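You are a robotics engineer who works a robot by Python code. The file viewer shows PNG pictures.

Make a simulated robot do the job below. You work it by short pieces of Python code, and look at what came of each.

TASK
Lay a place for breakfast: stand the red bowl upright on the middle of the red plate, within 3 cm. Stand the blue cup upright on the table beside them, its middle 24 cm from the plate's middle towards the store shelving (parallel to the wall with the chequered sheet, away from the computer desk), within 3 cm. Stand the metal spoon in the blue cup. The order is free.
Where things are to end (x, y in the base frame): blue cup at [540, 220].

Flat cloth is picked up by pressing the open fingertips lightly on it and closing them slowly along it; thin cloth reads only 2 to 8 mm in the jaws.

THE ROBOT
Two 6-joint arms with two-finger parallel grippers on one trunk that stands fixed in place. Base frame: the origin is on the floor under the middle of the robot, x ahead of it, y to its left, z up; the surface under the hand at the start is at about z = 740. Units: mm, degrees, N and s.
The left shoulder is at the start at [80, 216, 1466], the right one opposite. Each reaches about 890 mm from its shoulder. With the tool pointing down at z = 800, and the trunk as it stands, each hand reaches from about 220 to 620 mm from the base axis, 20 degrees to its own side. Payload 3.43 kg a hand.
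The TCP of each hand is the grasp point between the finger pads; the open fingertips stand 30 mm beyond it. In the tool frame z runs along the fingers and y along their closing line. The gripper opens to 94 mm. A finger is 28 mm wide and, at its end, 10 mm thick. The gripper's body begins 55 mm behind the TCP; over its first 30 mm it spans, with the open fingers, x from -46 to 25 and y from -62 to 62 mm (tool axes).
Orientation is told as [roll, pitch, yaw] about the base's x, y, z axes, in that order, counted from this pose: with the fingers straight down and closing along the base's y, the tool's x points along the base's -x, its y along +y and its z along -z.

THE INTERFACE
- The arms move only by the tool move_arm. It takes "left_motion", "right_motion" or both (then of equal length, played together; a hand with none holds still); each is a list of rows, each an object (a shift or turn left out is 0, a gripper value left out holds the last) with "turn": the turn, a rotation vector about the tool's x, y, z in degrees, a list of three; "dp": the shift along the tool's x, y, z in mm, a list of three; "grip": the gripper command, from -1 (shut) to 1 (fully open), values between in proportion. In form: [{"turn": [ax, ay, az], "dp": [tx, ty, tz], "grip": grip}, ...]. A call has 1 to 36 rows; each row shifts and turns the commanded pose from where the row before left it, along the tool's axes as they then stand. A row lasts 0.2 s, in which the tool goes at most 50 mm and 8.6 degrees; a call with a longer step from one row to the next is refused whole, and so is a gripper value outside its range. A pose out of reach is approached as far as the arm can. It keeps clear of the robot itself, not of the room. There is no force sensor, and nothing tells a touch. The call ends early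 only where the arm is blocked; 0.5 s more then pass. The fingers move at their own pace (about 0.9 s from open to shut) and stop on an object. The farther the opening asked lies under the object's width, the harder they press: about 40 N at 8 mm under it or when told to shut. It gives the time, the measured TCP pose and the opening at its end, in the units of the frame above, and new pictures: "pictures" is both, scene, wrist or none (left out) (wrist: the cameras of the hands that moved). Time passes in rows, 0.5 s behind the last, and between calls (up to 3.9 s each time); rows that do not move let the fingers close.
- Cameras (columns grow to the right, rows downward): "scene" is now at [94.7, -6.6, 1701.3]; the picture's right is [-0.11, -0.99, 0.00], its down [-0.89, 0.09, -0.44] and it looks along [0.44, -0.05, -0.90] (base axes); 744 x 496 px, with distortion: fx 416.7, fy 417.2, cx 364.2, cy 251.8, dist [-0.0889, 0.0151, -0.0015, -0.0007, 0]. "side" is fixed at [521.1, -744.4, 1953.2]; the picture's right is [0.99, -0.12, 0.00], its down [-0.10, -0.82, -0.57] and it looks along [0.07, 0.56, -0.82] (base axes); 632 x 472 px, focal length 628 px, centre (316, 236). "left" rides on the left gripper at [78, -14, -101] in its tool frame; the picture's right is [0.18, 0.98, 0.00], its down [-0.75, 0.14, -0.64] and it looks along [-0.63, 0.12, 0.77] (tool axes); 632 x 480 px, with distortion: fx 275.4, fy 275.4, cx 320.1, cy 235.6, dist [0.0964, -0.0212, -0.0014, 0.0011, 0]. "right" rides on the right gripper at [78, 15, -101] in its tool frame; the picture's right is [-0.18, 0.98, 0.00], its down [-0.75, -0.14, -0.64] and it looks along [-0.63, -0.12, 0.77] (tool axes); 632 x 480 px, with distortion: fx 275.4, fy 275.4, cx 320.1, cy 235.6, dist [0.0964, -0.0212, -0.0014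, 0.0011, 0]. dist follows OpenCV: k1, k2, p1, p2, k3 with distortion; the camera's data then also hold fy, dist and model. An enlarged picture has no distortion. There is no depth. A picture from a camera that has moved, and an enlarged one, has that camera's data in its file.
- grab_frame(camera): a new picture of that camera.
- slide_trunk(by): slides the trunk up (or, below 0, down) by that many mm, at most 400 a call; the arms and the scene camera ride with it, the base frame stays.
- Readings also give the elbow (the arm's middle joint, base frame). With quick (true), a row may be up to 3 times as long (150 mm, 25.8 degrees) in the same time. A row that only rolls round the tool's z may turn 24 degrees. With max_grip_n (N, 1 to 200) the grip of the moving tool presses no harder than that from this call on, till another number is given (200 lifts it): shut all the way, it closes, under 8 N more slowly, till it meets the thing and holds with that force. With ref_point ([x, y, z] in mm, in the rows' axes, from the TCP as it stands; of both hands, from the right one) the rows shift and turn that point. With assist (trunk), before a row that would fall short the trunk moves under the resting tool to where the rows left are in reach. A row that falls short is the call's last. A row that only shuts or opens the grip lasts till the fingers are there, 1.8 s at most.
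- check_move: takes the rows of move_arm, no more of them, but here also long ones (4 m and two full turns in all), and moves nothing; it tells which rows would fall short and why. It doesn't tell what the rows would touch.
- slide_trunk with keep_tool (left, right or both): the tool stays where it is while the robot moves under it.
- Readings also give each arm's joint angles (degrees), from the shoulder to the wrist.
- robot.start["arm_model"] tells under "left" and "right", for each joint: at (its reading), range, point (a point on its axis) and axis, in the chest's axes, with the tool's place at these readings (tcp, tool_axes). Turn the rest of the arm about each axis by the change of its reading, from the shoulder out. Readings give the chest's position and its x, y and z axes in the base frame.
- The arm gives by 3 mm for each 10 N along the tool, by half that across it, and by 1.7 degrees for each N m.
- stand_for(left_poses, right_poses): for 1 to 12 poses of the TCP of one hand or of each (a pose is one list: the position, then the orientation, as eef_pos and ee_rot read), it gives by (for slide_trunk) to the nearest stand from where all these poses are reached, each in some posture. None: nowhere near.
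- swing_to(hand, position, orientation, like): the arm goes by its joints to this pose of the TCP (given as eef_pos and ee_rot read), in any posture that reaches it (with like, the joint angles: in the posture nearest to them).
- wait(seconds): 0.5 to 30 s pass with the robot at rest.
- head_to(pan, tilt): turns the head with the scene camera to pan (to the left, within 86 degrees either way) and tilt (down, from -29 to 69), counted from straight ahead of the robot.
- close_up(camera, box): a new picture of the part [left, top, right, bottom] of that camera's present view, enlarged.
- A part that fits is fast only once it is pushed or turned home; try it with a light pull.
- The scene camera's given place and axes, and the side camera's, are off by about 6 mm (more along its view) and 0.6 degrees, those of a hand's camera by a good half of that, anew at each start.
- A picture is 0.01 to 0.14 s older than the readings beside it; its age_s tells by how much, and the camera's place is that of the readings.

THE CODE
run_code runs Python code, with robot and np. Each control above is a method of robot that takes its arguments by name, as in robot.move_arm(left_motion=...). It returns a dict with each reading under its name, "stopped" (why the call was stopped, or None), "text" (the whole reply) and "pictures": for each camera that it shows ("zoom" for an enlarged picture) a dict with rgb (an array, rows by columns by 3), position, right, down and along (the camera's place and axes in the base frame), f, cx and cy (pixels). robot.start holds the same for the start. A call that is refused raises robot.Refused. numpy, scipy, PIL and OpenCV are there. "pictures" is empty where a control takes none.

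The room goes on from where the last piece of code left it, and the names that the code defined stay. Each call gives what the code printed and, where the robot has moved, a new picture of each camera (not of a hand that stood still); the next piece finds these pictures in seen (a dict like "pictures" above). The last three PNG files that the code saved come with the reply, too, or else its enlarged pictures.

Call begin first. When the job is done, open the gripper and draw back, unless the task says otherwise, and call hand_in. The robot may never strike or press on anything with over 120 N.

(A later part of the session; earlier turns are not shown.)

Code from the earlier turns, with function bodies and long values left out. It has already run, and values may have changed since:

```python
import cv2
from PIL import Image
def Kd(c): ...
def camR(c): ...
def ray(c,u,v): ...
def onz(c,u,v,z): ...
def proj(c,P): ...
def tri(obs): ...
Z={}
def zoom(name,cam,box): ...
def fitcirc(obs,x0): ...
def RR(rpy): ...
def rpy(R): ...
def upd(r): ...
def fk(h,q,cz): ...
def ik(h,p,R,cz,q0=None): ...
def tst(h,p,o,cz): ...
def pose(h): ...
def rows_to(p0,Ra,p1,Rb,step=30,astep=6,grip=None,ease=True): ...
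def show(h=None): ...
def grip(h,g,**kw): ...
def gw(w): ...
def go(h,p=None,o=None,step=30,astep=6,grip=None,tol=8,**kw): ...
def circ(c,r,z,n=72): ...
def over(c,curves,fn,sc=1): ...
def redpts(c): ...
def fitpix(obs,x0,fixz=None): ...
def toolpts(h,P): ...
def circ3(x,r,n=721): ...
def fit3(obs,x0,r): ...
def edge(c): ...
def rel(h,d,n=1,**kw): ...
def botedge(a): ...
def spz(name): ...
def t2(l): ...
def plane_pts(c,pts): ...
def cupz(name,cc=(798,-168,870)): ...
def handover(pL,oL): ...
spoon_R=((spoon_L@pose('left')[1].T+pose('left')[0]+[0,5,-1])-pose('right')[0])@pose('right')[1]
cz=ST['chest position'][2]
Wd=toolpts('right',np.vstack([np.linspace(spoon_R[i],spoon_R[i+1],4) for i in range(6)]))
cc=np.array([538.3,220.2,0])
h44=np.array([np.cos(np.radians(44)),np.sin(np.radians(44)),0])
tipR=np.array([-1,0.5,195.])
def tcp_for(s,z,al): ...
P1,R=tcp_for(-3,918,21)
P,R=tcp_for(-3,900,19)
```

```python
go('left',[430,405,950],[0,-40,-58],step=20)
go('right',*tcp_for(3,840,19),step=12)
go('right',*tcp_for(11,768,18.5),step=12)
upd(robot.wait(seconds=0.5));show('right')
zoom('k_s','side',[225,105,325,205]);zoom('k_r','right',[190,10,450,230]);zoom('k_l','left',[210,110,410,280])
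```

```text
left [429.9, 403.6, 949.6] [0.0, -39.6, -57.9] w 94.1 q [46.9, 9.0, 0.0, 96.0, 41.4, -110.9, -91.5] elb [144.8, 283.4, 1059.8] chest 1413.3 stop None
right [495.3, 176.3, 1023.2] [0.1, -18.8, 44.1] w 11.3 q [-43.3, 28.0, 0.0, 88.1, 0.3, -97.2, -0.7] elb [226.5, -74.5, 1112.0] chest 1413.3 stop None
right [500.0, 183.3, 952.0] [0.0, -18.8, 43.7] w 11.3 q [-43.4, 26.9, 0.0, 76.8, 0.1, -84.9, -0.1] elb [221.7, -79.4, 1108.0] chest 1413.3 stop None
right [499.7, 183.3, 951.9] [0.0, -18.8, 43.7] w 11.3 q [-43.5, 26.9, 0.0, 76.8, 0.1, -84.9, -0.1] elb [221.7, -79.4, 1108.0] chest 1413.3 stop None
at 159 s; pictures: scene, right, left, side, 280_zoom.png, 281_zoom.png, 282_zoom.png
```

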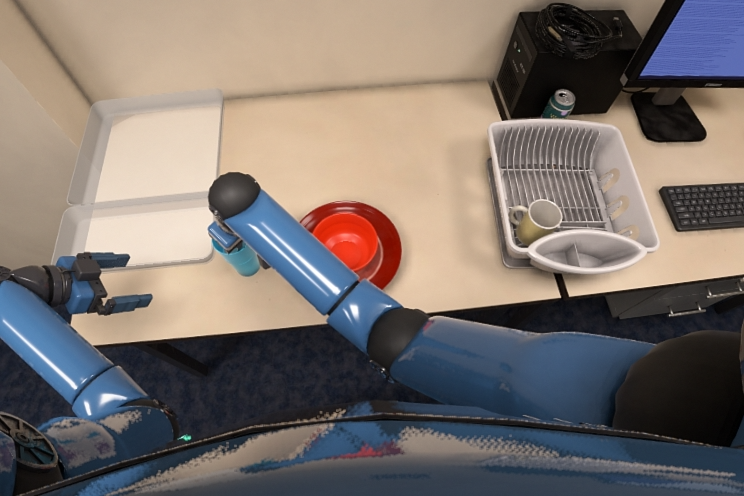

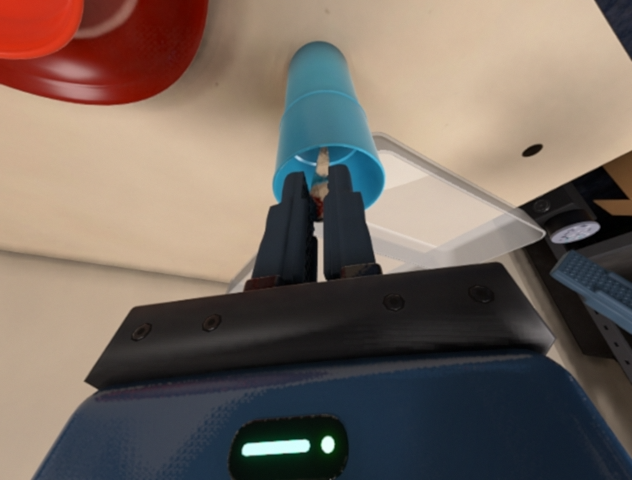

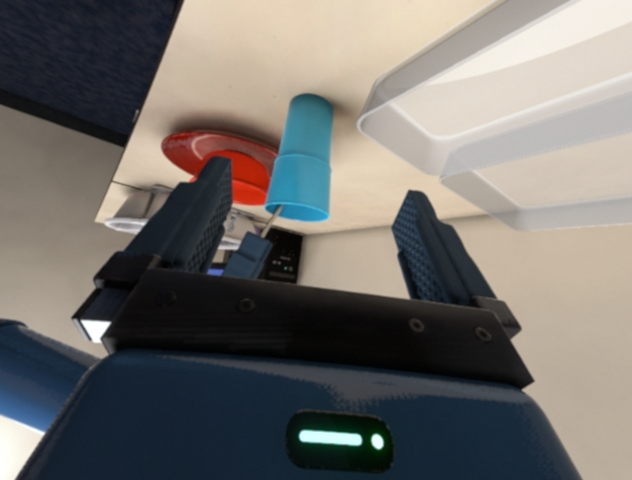

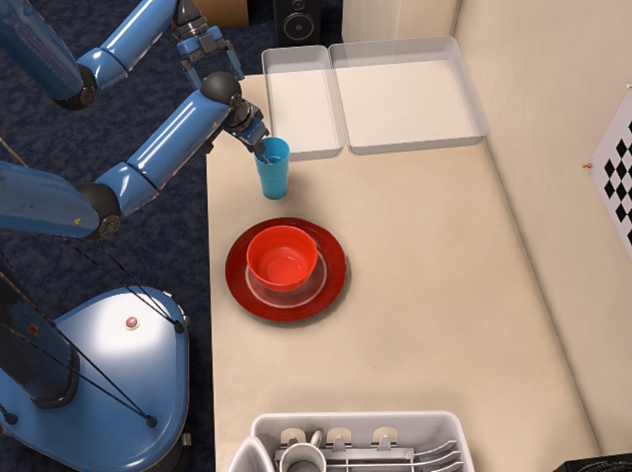

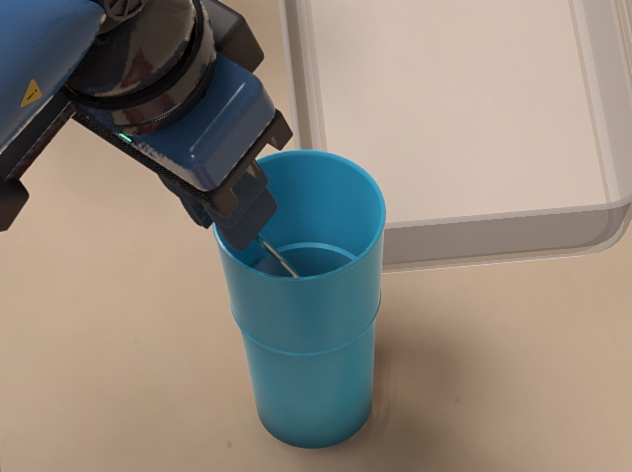

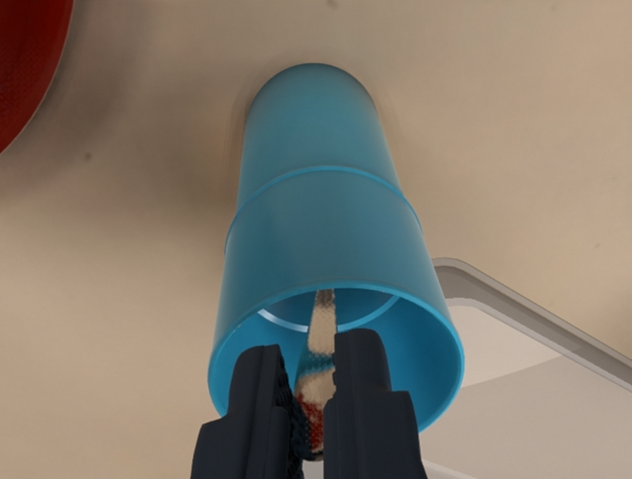

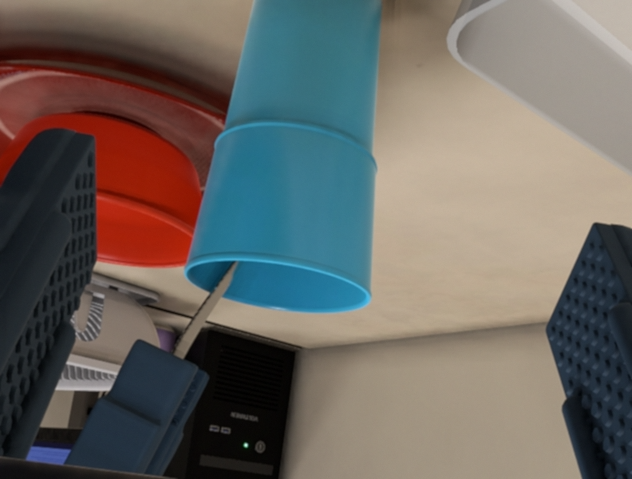

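```python
def tipnow():
    p,R=pose('right');t=p+R@tipR;return round(float((t-cc)@h44),1),round(float(t[2]),1)
go('right',*tcp_for(13,752,18.8),step=5);print(tipnow())
ims=[]
def snap():
    a=zoom('k_l','left',[225,170,345,270])['rgb'];b=zoom('k_r','right',[260,120,380,220])['rgb'];ims.append(np.vstack([cv2.resize(a,(480,400)),cv2.resize(b,(480,400))]))
snap()
for i in range(3):
    z0=pose('right')[0][2]
    rel('right',[0,0,-2.5]);print(tipnow());snap()
    if z0-pose('right')[0][2]<1.0: break
Image.fromarray(np.hstack(ims)).save('a.png')
```

```text
right [503.7, 184.9, 937.7] [0.1, -18.7, 44.1] w 11.3 q [-43.3, 27.0, 0.0, 74.1, 0.3, -82.3, -0.8] elb [223.7, -82.0, 1107.6] chest 1413.3 stop None
(14.1, 753.3)
right [503.2, 184.7, 934.4] [0.1, -18.7, 44.1] w 11.3 q [-43.3, 27.0, 0.0, 73.6, 0.3, -81.9, -0.8] elb [222.4, -81.1, 1107.6] chest 1413.3 stop None
(13.6, 750.0)
right [503.4, 185.1, 932.3] [0.1, -18.7, 44.1] w 11.3 q [-43.3, 27.0, 0.0, 73.0, 0.3, -81.3, -0.8] elb [222.4, -81.1, 1107.6] chest 1413.3 stop None
(14.0, 747.9)
right [502.7, 185.2, 930.4] [0.0, -18.7, 44.1] w 11.3 q [-43.4, 27.0, 0.0, 72.7, 0.3, -80.9, -0.7] elb [224.6, -81.4, 1104.6] chest 1413.3 stop None
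(13.5, 746.0)
at 163 s; pictures: scene, right, side, a.png
```

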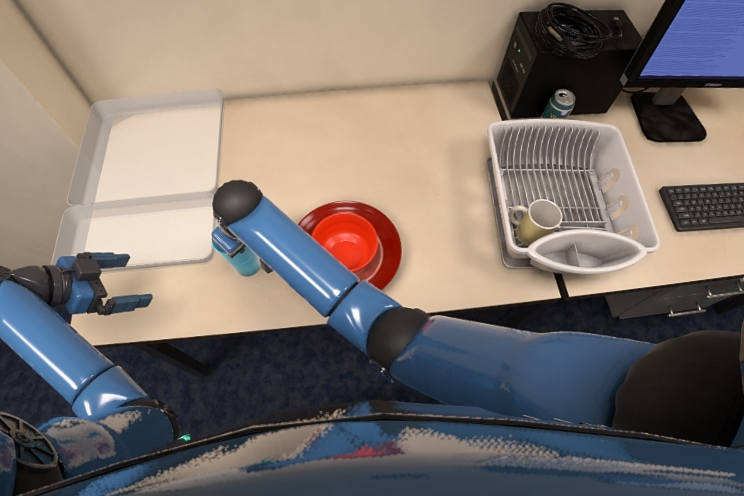

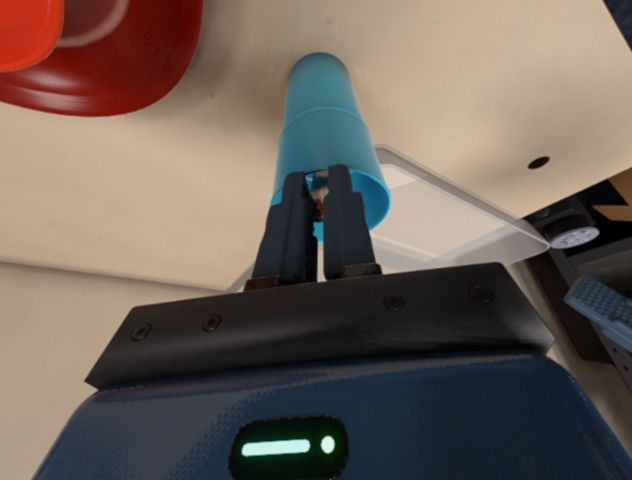

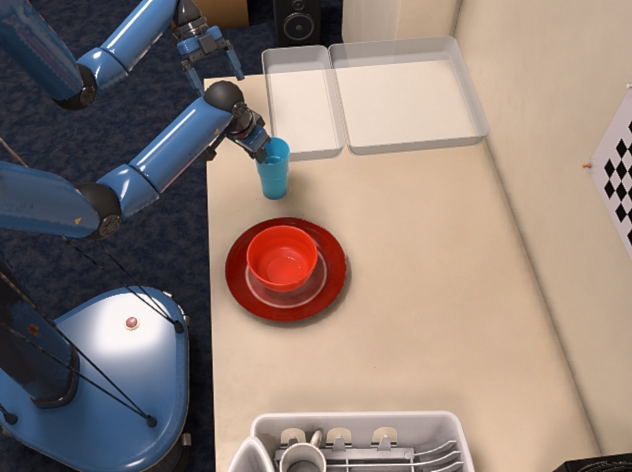

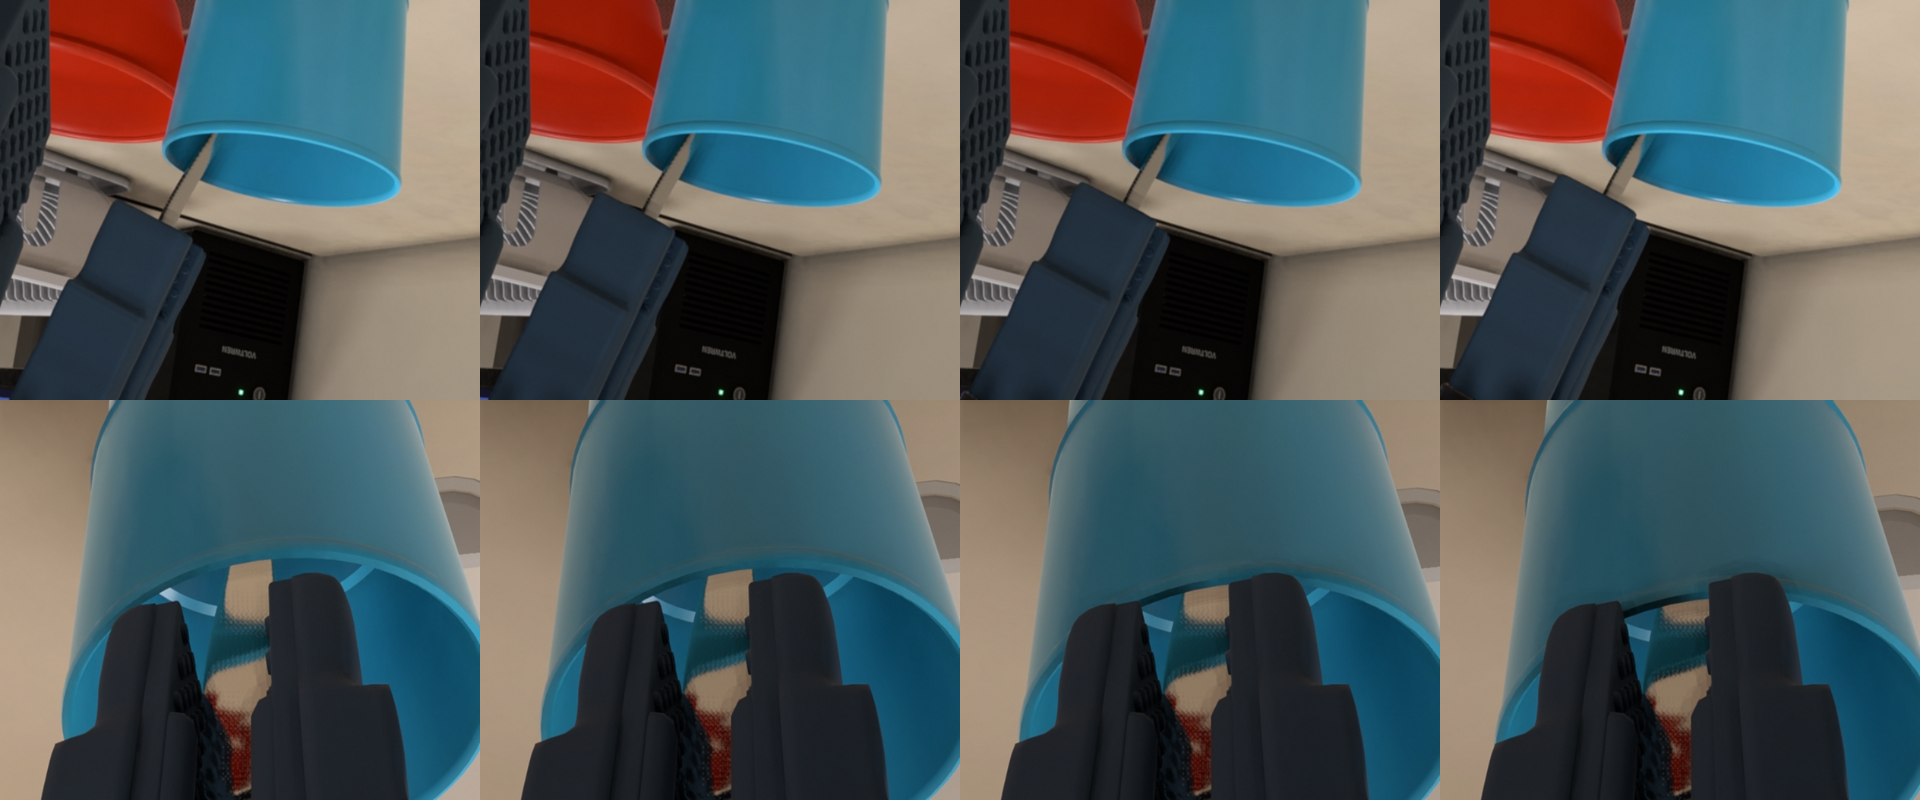

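```python
ims=[];snap()
for i in range(2):
    z0=pose('right')[0][2]
    rel('right',[0,0,-2]);print(tipnow());snap()
    if z0-pose('right')[0][2]<0.9: break
Image.fromarray(np.hstack(ims)).save('a.png')
```

```text
right [502.7, 185.3, 929.5] [0.0, -19.0, 44.2] w 11.3 q [-43.4, 26.9, 0.0, 72.4, 0.3, -80.4, -0.7] elb [224.6, -81.4, 1104.6] chest 1413.4 stop None
(14.6, 745.4)
at 163 s; pictures: scene, side, a.png
```

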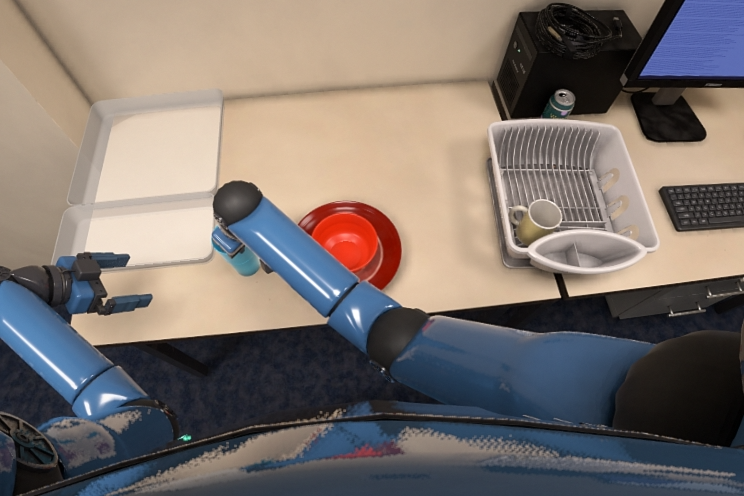

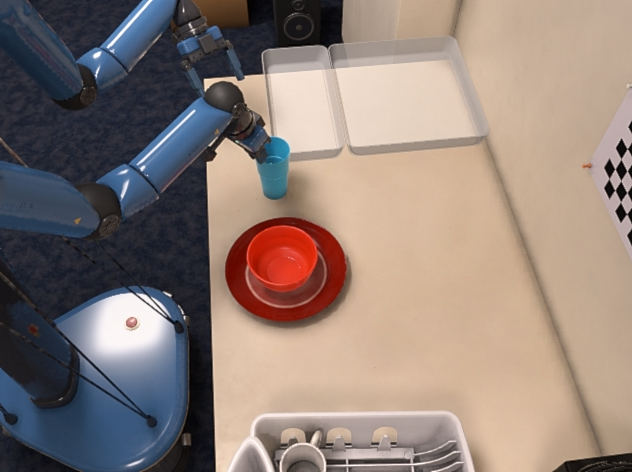

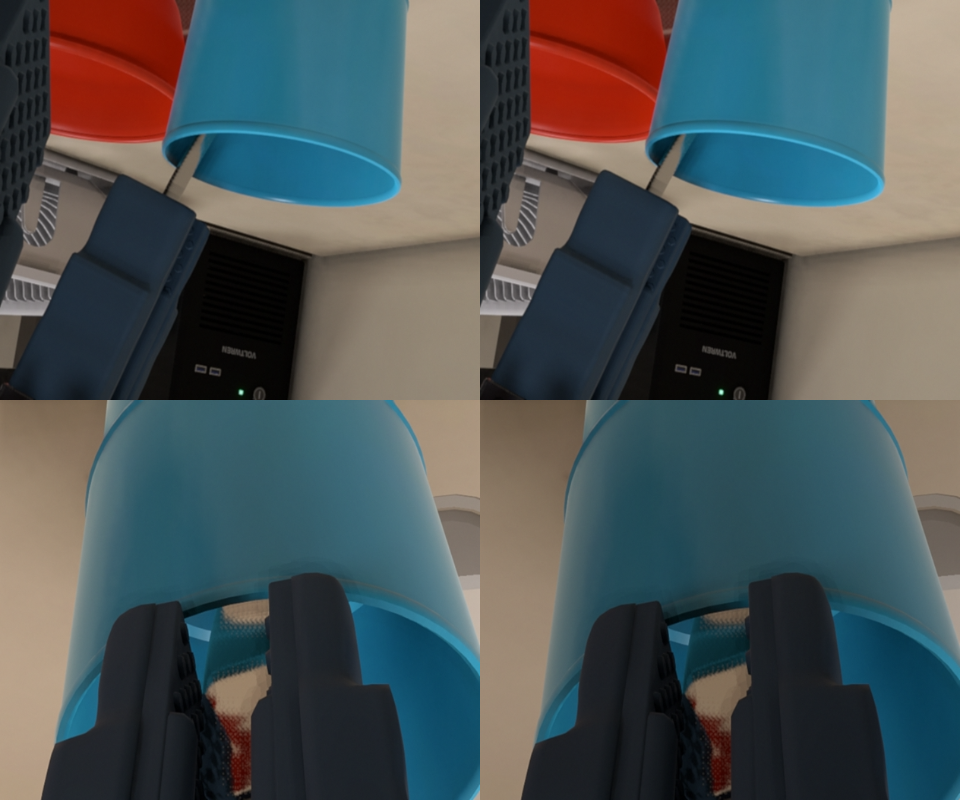

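```python
r=upd(robot.move_arm(right_motion=[{'grip':gw(w)} for w in (8,11,14,17,21,26,32,40,44,44,44)]));show('right')
upd(robot.wait(seconds=1))
zoom('k_s','side',[225,105,325,205]);zoom('k_r','right',[190,30,450,250]);zoom('k_l','left',[210,90,410,280])
```

```text
right [503.6, 185.7, 926.0] [-0.2, -18.6, 44.1] w 44.6 q [-43.4, 27.3, 0.0, 71.8, 0.0, -80.6, -0.8] elb [227.0, -79.5, 1107.1] chest 1413.3 stop None
at 167 s; pictures: scene, right, side, 306_zoom.png, 307_zoom.png, 308_zoom.png
```

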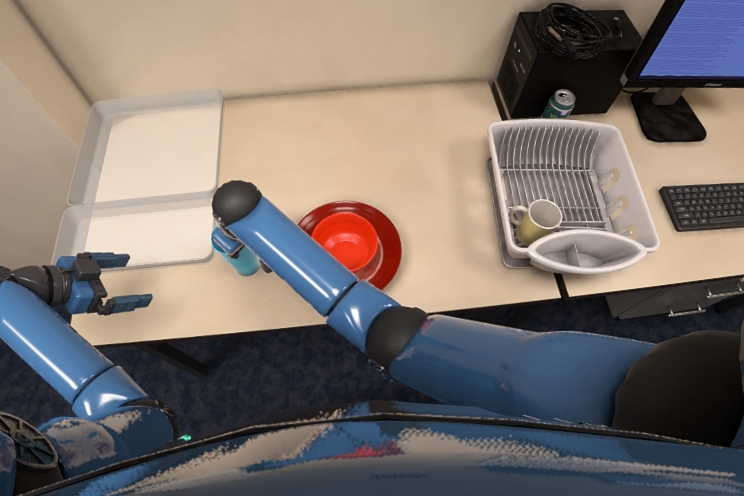

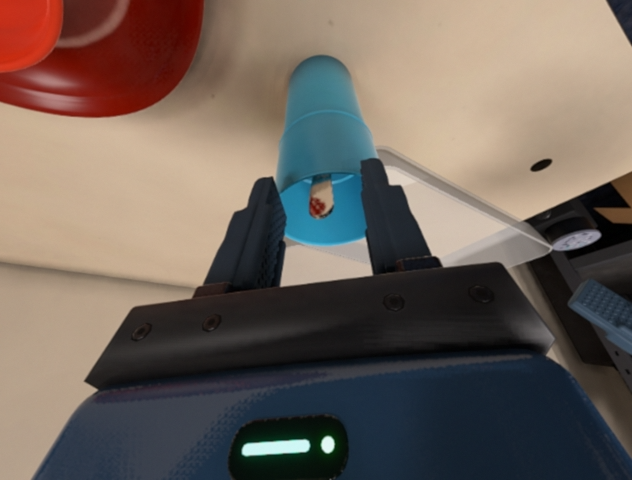

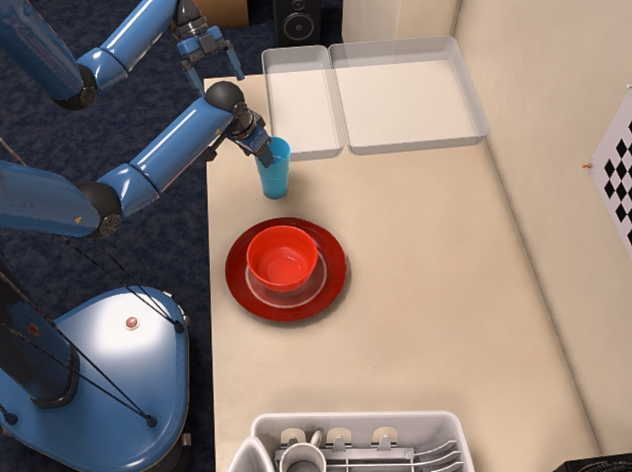

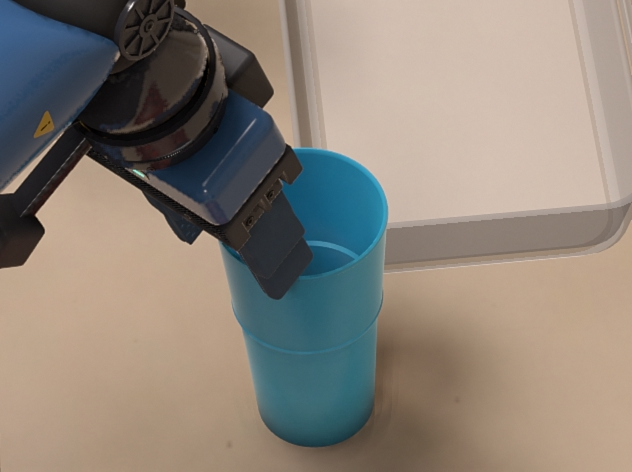

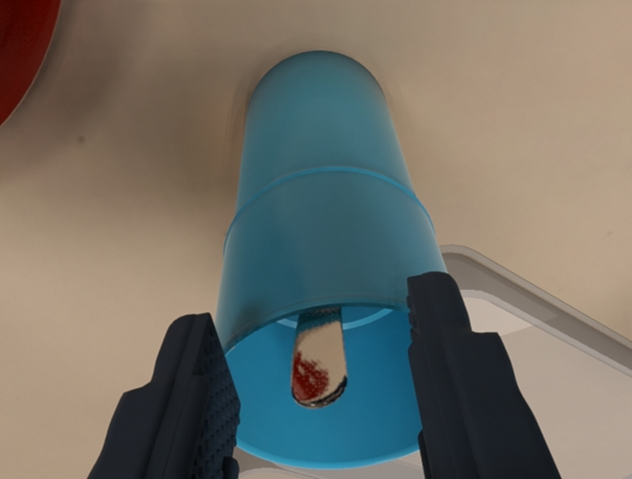

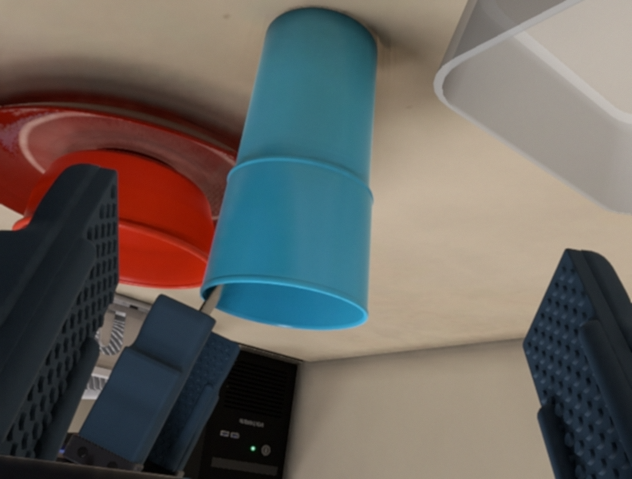

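```python
p,R=pose('right')
go('right',p-90*R[:,2],R,step=15)
go('right',[520,-40,1120],[0,-45,25],step=30,grip=1)
go('right',[560,-280,1180],[0,-55,0],step=35)
go('left',[430,500,1080],[0,-50,-10],step=30)
upd(robot.wait(seconds=3));show()
zoom('f_c','scene',[190,180,420,315]);zoom('f_s','side',[180,120,400,330])
Image.fromarray(cv2.resize(Z['f_c']['rgb'],None,fx=2,fy=2,interpolation=cv2.INTER_CUBIC)).save('a.png')
Image.fromarray(cv2.resize(Z['f_s']['rgb'],None,fx=2,fy=2,interpolation=cv2.INTER_CUBIC)).save('b.png')
```

```text
right [482.6, 164.5, 1014.7] [-0.2, -18.6, 44.1] w 44.6 q [-43.4, 25.3, 0.0, 91.1, 0.1, -97.8, -0.8] elb [219.1, -89.2, 1101.1] chest 1413.3 stop None
right [519.4, -36.2, 1119.4] [0.4, -44.8, 24.9] w 93.8 q [-20.7, 7.9, 0.0, 128.8, 3.4, -92.0, -2.9] elb [159.4, -186.8, 1059.9] chest 1413.3 stop None
right [561.7, -283.3, 1177.0] [-0.2, -55.0, 0.1] w 93.8 q [12.1, 10.2, 0.0, 132.9, 10.0, -88.6, -7.4] elb [177.8, -237.5, 1062.8] chest 1413.3 stop None
left [430.6, 501.4, 1079.1] [0.3, -50.0, -10.3] w 94.1 q [57.9, 8.1, 0.0, 116.8, 45.7, -97.5, -50.2] elb [127.6, 290.7, 1060.6] chest 1413.3 stop None
left [430.8, 501.3, 1078.8] [0.3, -50.0, -10.4] w 94.1 q [57.9, 8.1, 0.0, 116.7, 45.7, -97.5, -50.3] elb [127.6, 290.7, 1060.6] chest 1413.3 stop None
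right [561.6, -282.9, 1176.9] [-0.2, -55.0, 0.1] w 93.8 q [12.1, 10.1, 0.0, 132.9, 9.9, -88.6, -7.3] elb [177.8, -237.5, 1062.8] chest 1413.3 stop None
at 180 s; pictures: scene, right, left, side, a.png, b.png
```

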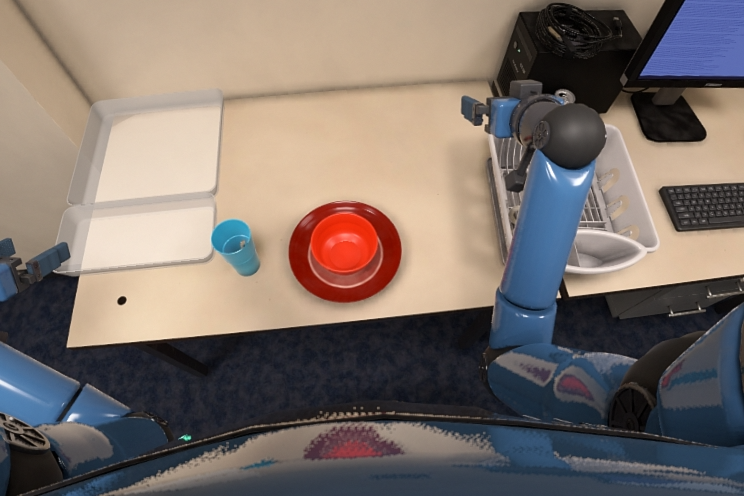

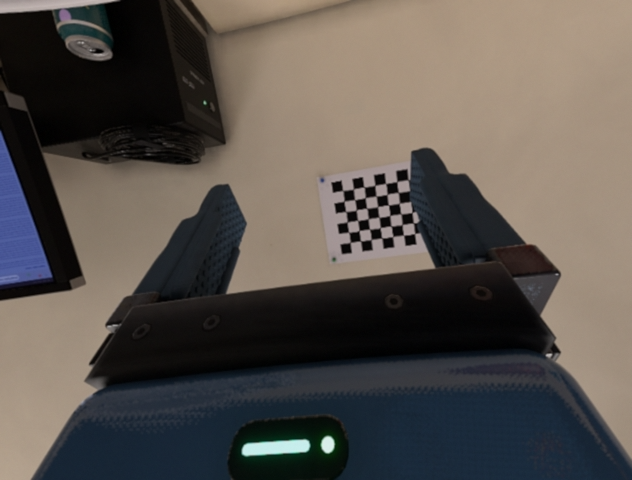

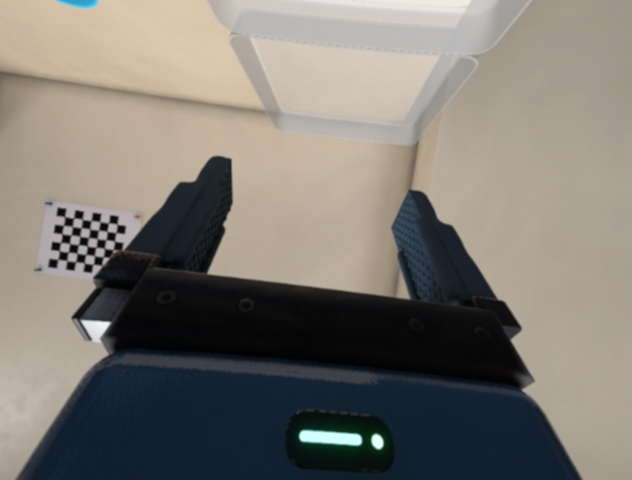

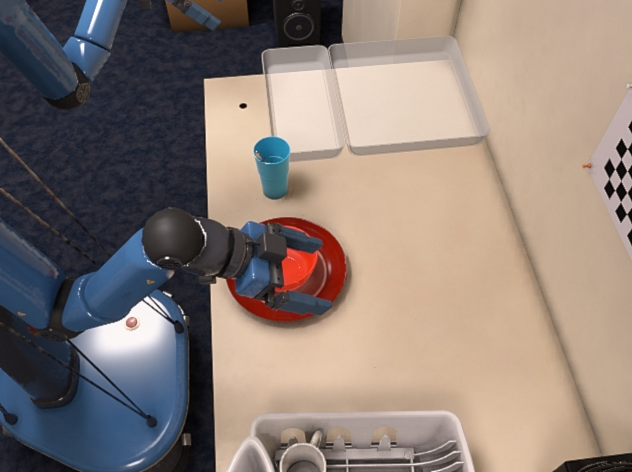

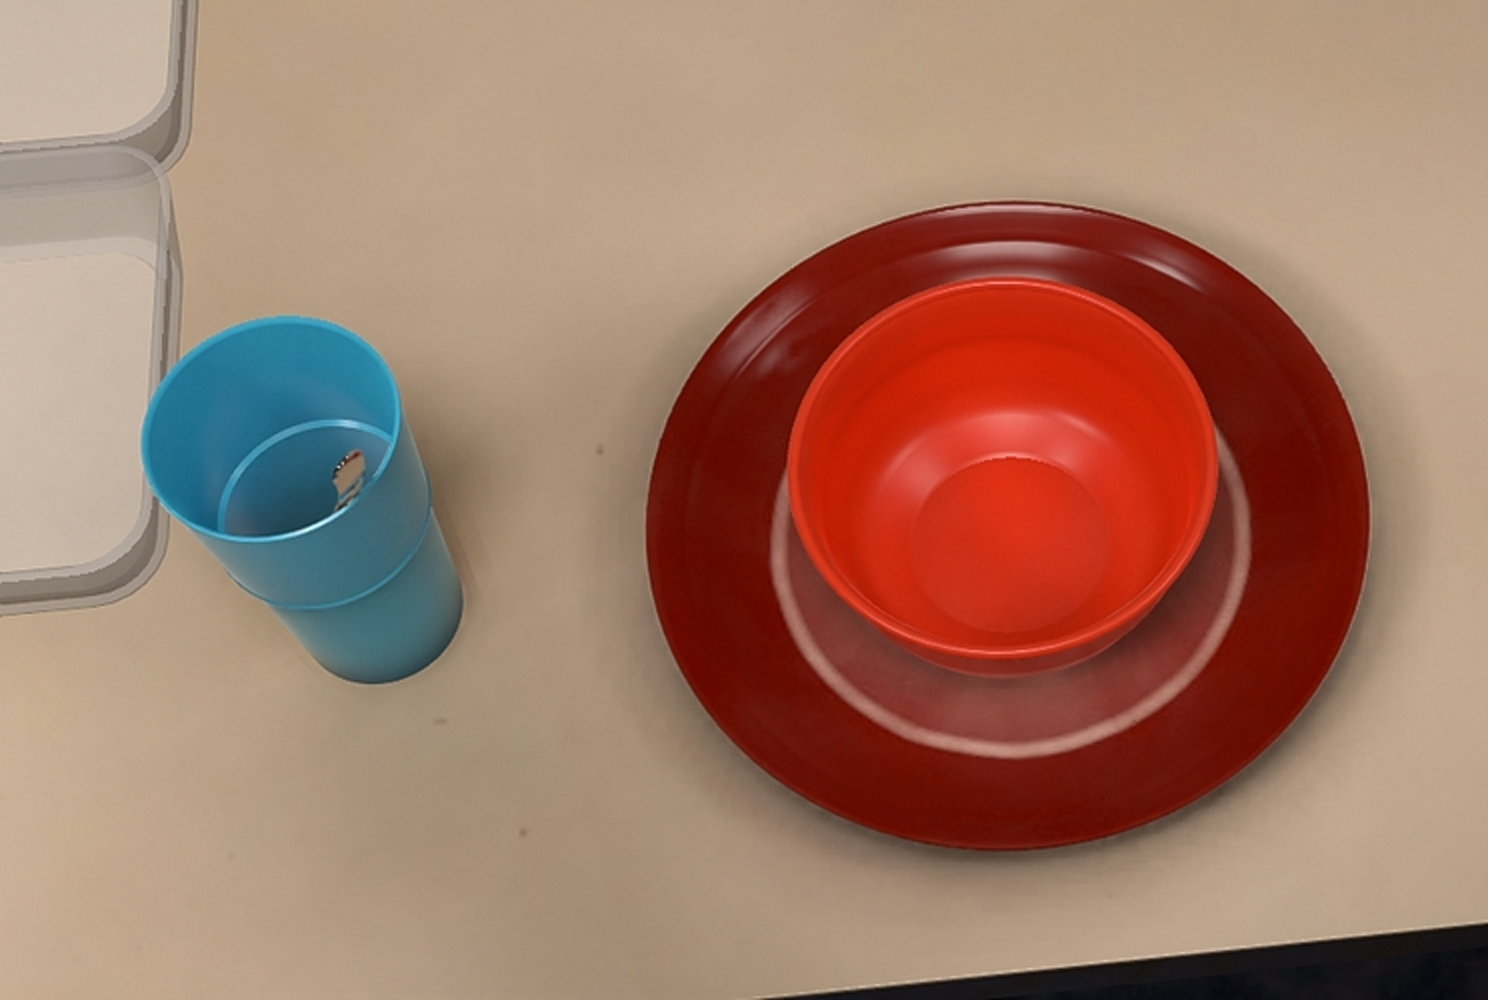

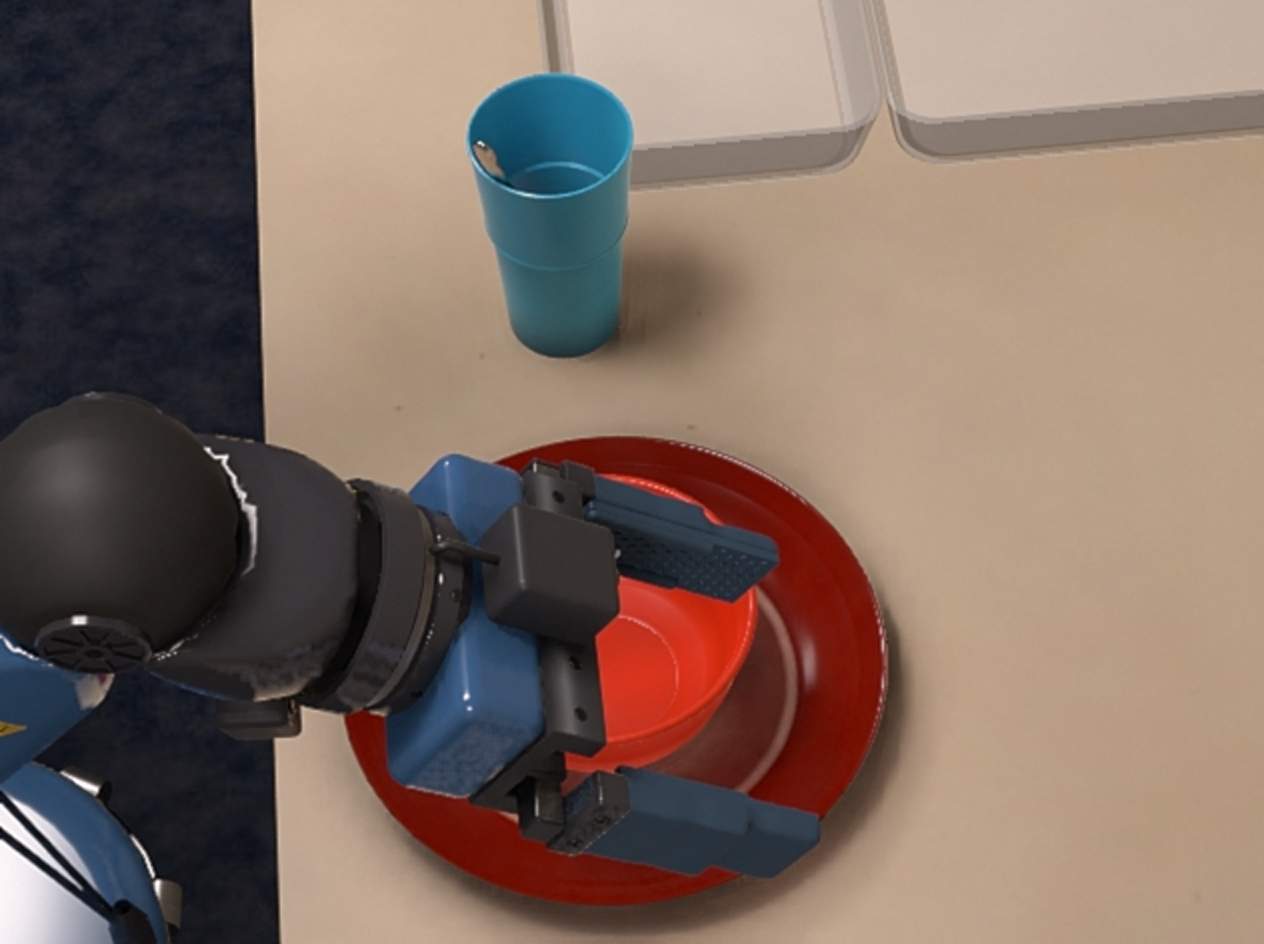

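```python
h=lambda l:[(u/2,v/2) for u,v in l]
fc=Z['f_c'];fs=Z['f_s']
cupf=fitpix([(fc,h([(142,445),(285,316),(402,415),(258,542),(185,355),(370,345),(360,497),(175,514)]))],[538,228,881,42],fixz=881)[0]
base=fitpix([(fc,h([(463,600),(372,684),(440,655),(325,668)]))],[538,228,738,30],fixz=738)[0]
pl=fitpix([(fc,h([(646,530),(1010,201),(1370,510),(1010,851),(760,293),(1260,287),(1265,752),(755,755)]))],[538,-8,760,134],fixz=760)[0]
bw=fitpix([(fc,h([(788,470),(1005,277),(1218,460),(1000,658),(860,324),(1150,324),(1150,606),(855,606)]))],[538,-8,808,75],fixz=808)[0]
print('cup rim',cupf,'base',base,'plate',pl,'bowl',bw)
print('cup-plate',cupf[:2]-pl[:2],base[:2]-pl[:2],'bowl-plate',bw[:2]-pl[:2])
print('spoon end',tri([(fc,352/2,452/2),(fs,481/2,142/2)]))
```

```text
cup rim [534.1 229.5 880.9  41.9] base [532.4 229.3 738.   30. ] plate [540.   -8.6 760.  135.1] bowl [534.4  -8.1 815.5  76.7]
cup-plate [ -5.8 238.2] [ -7.6 237.9] bowl-plate [-5.5  0.6]
spoon end (array([500.8, 193.5, 922.2]), [np.float64(2.2946690902763662), np.float64(2.2946690902765994)])
at 180 s; pictures: none, as the robot has not moved
```

Request:
hand_in()

```text
Handed in.
```

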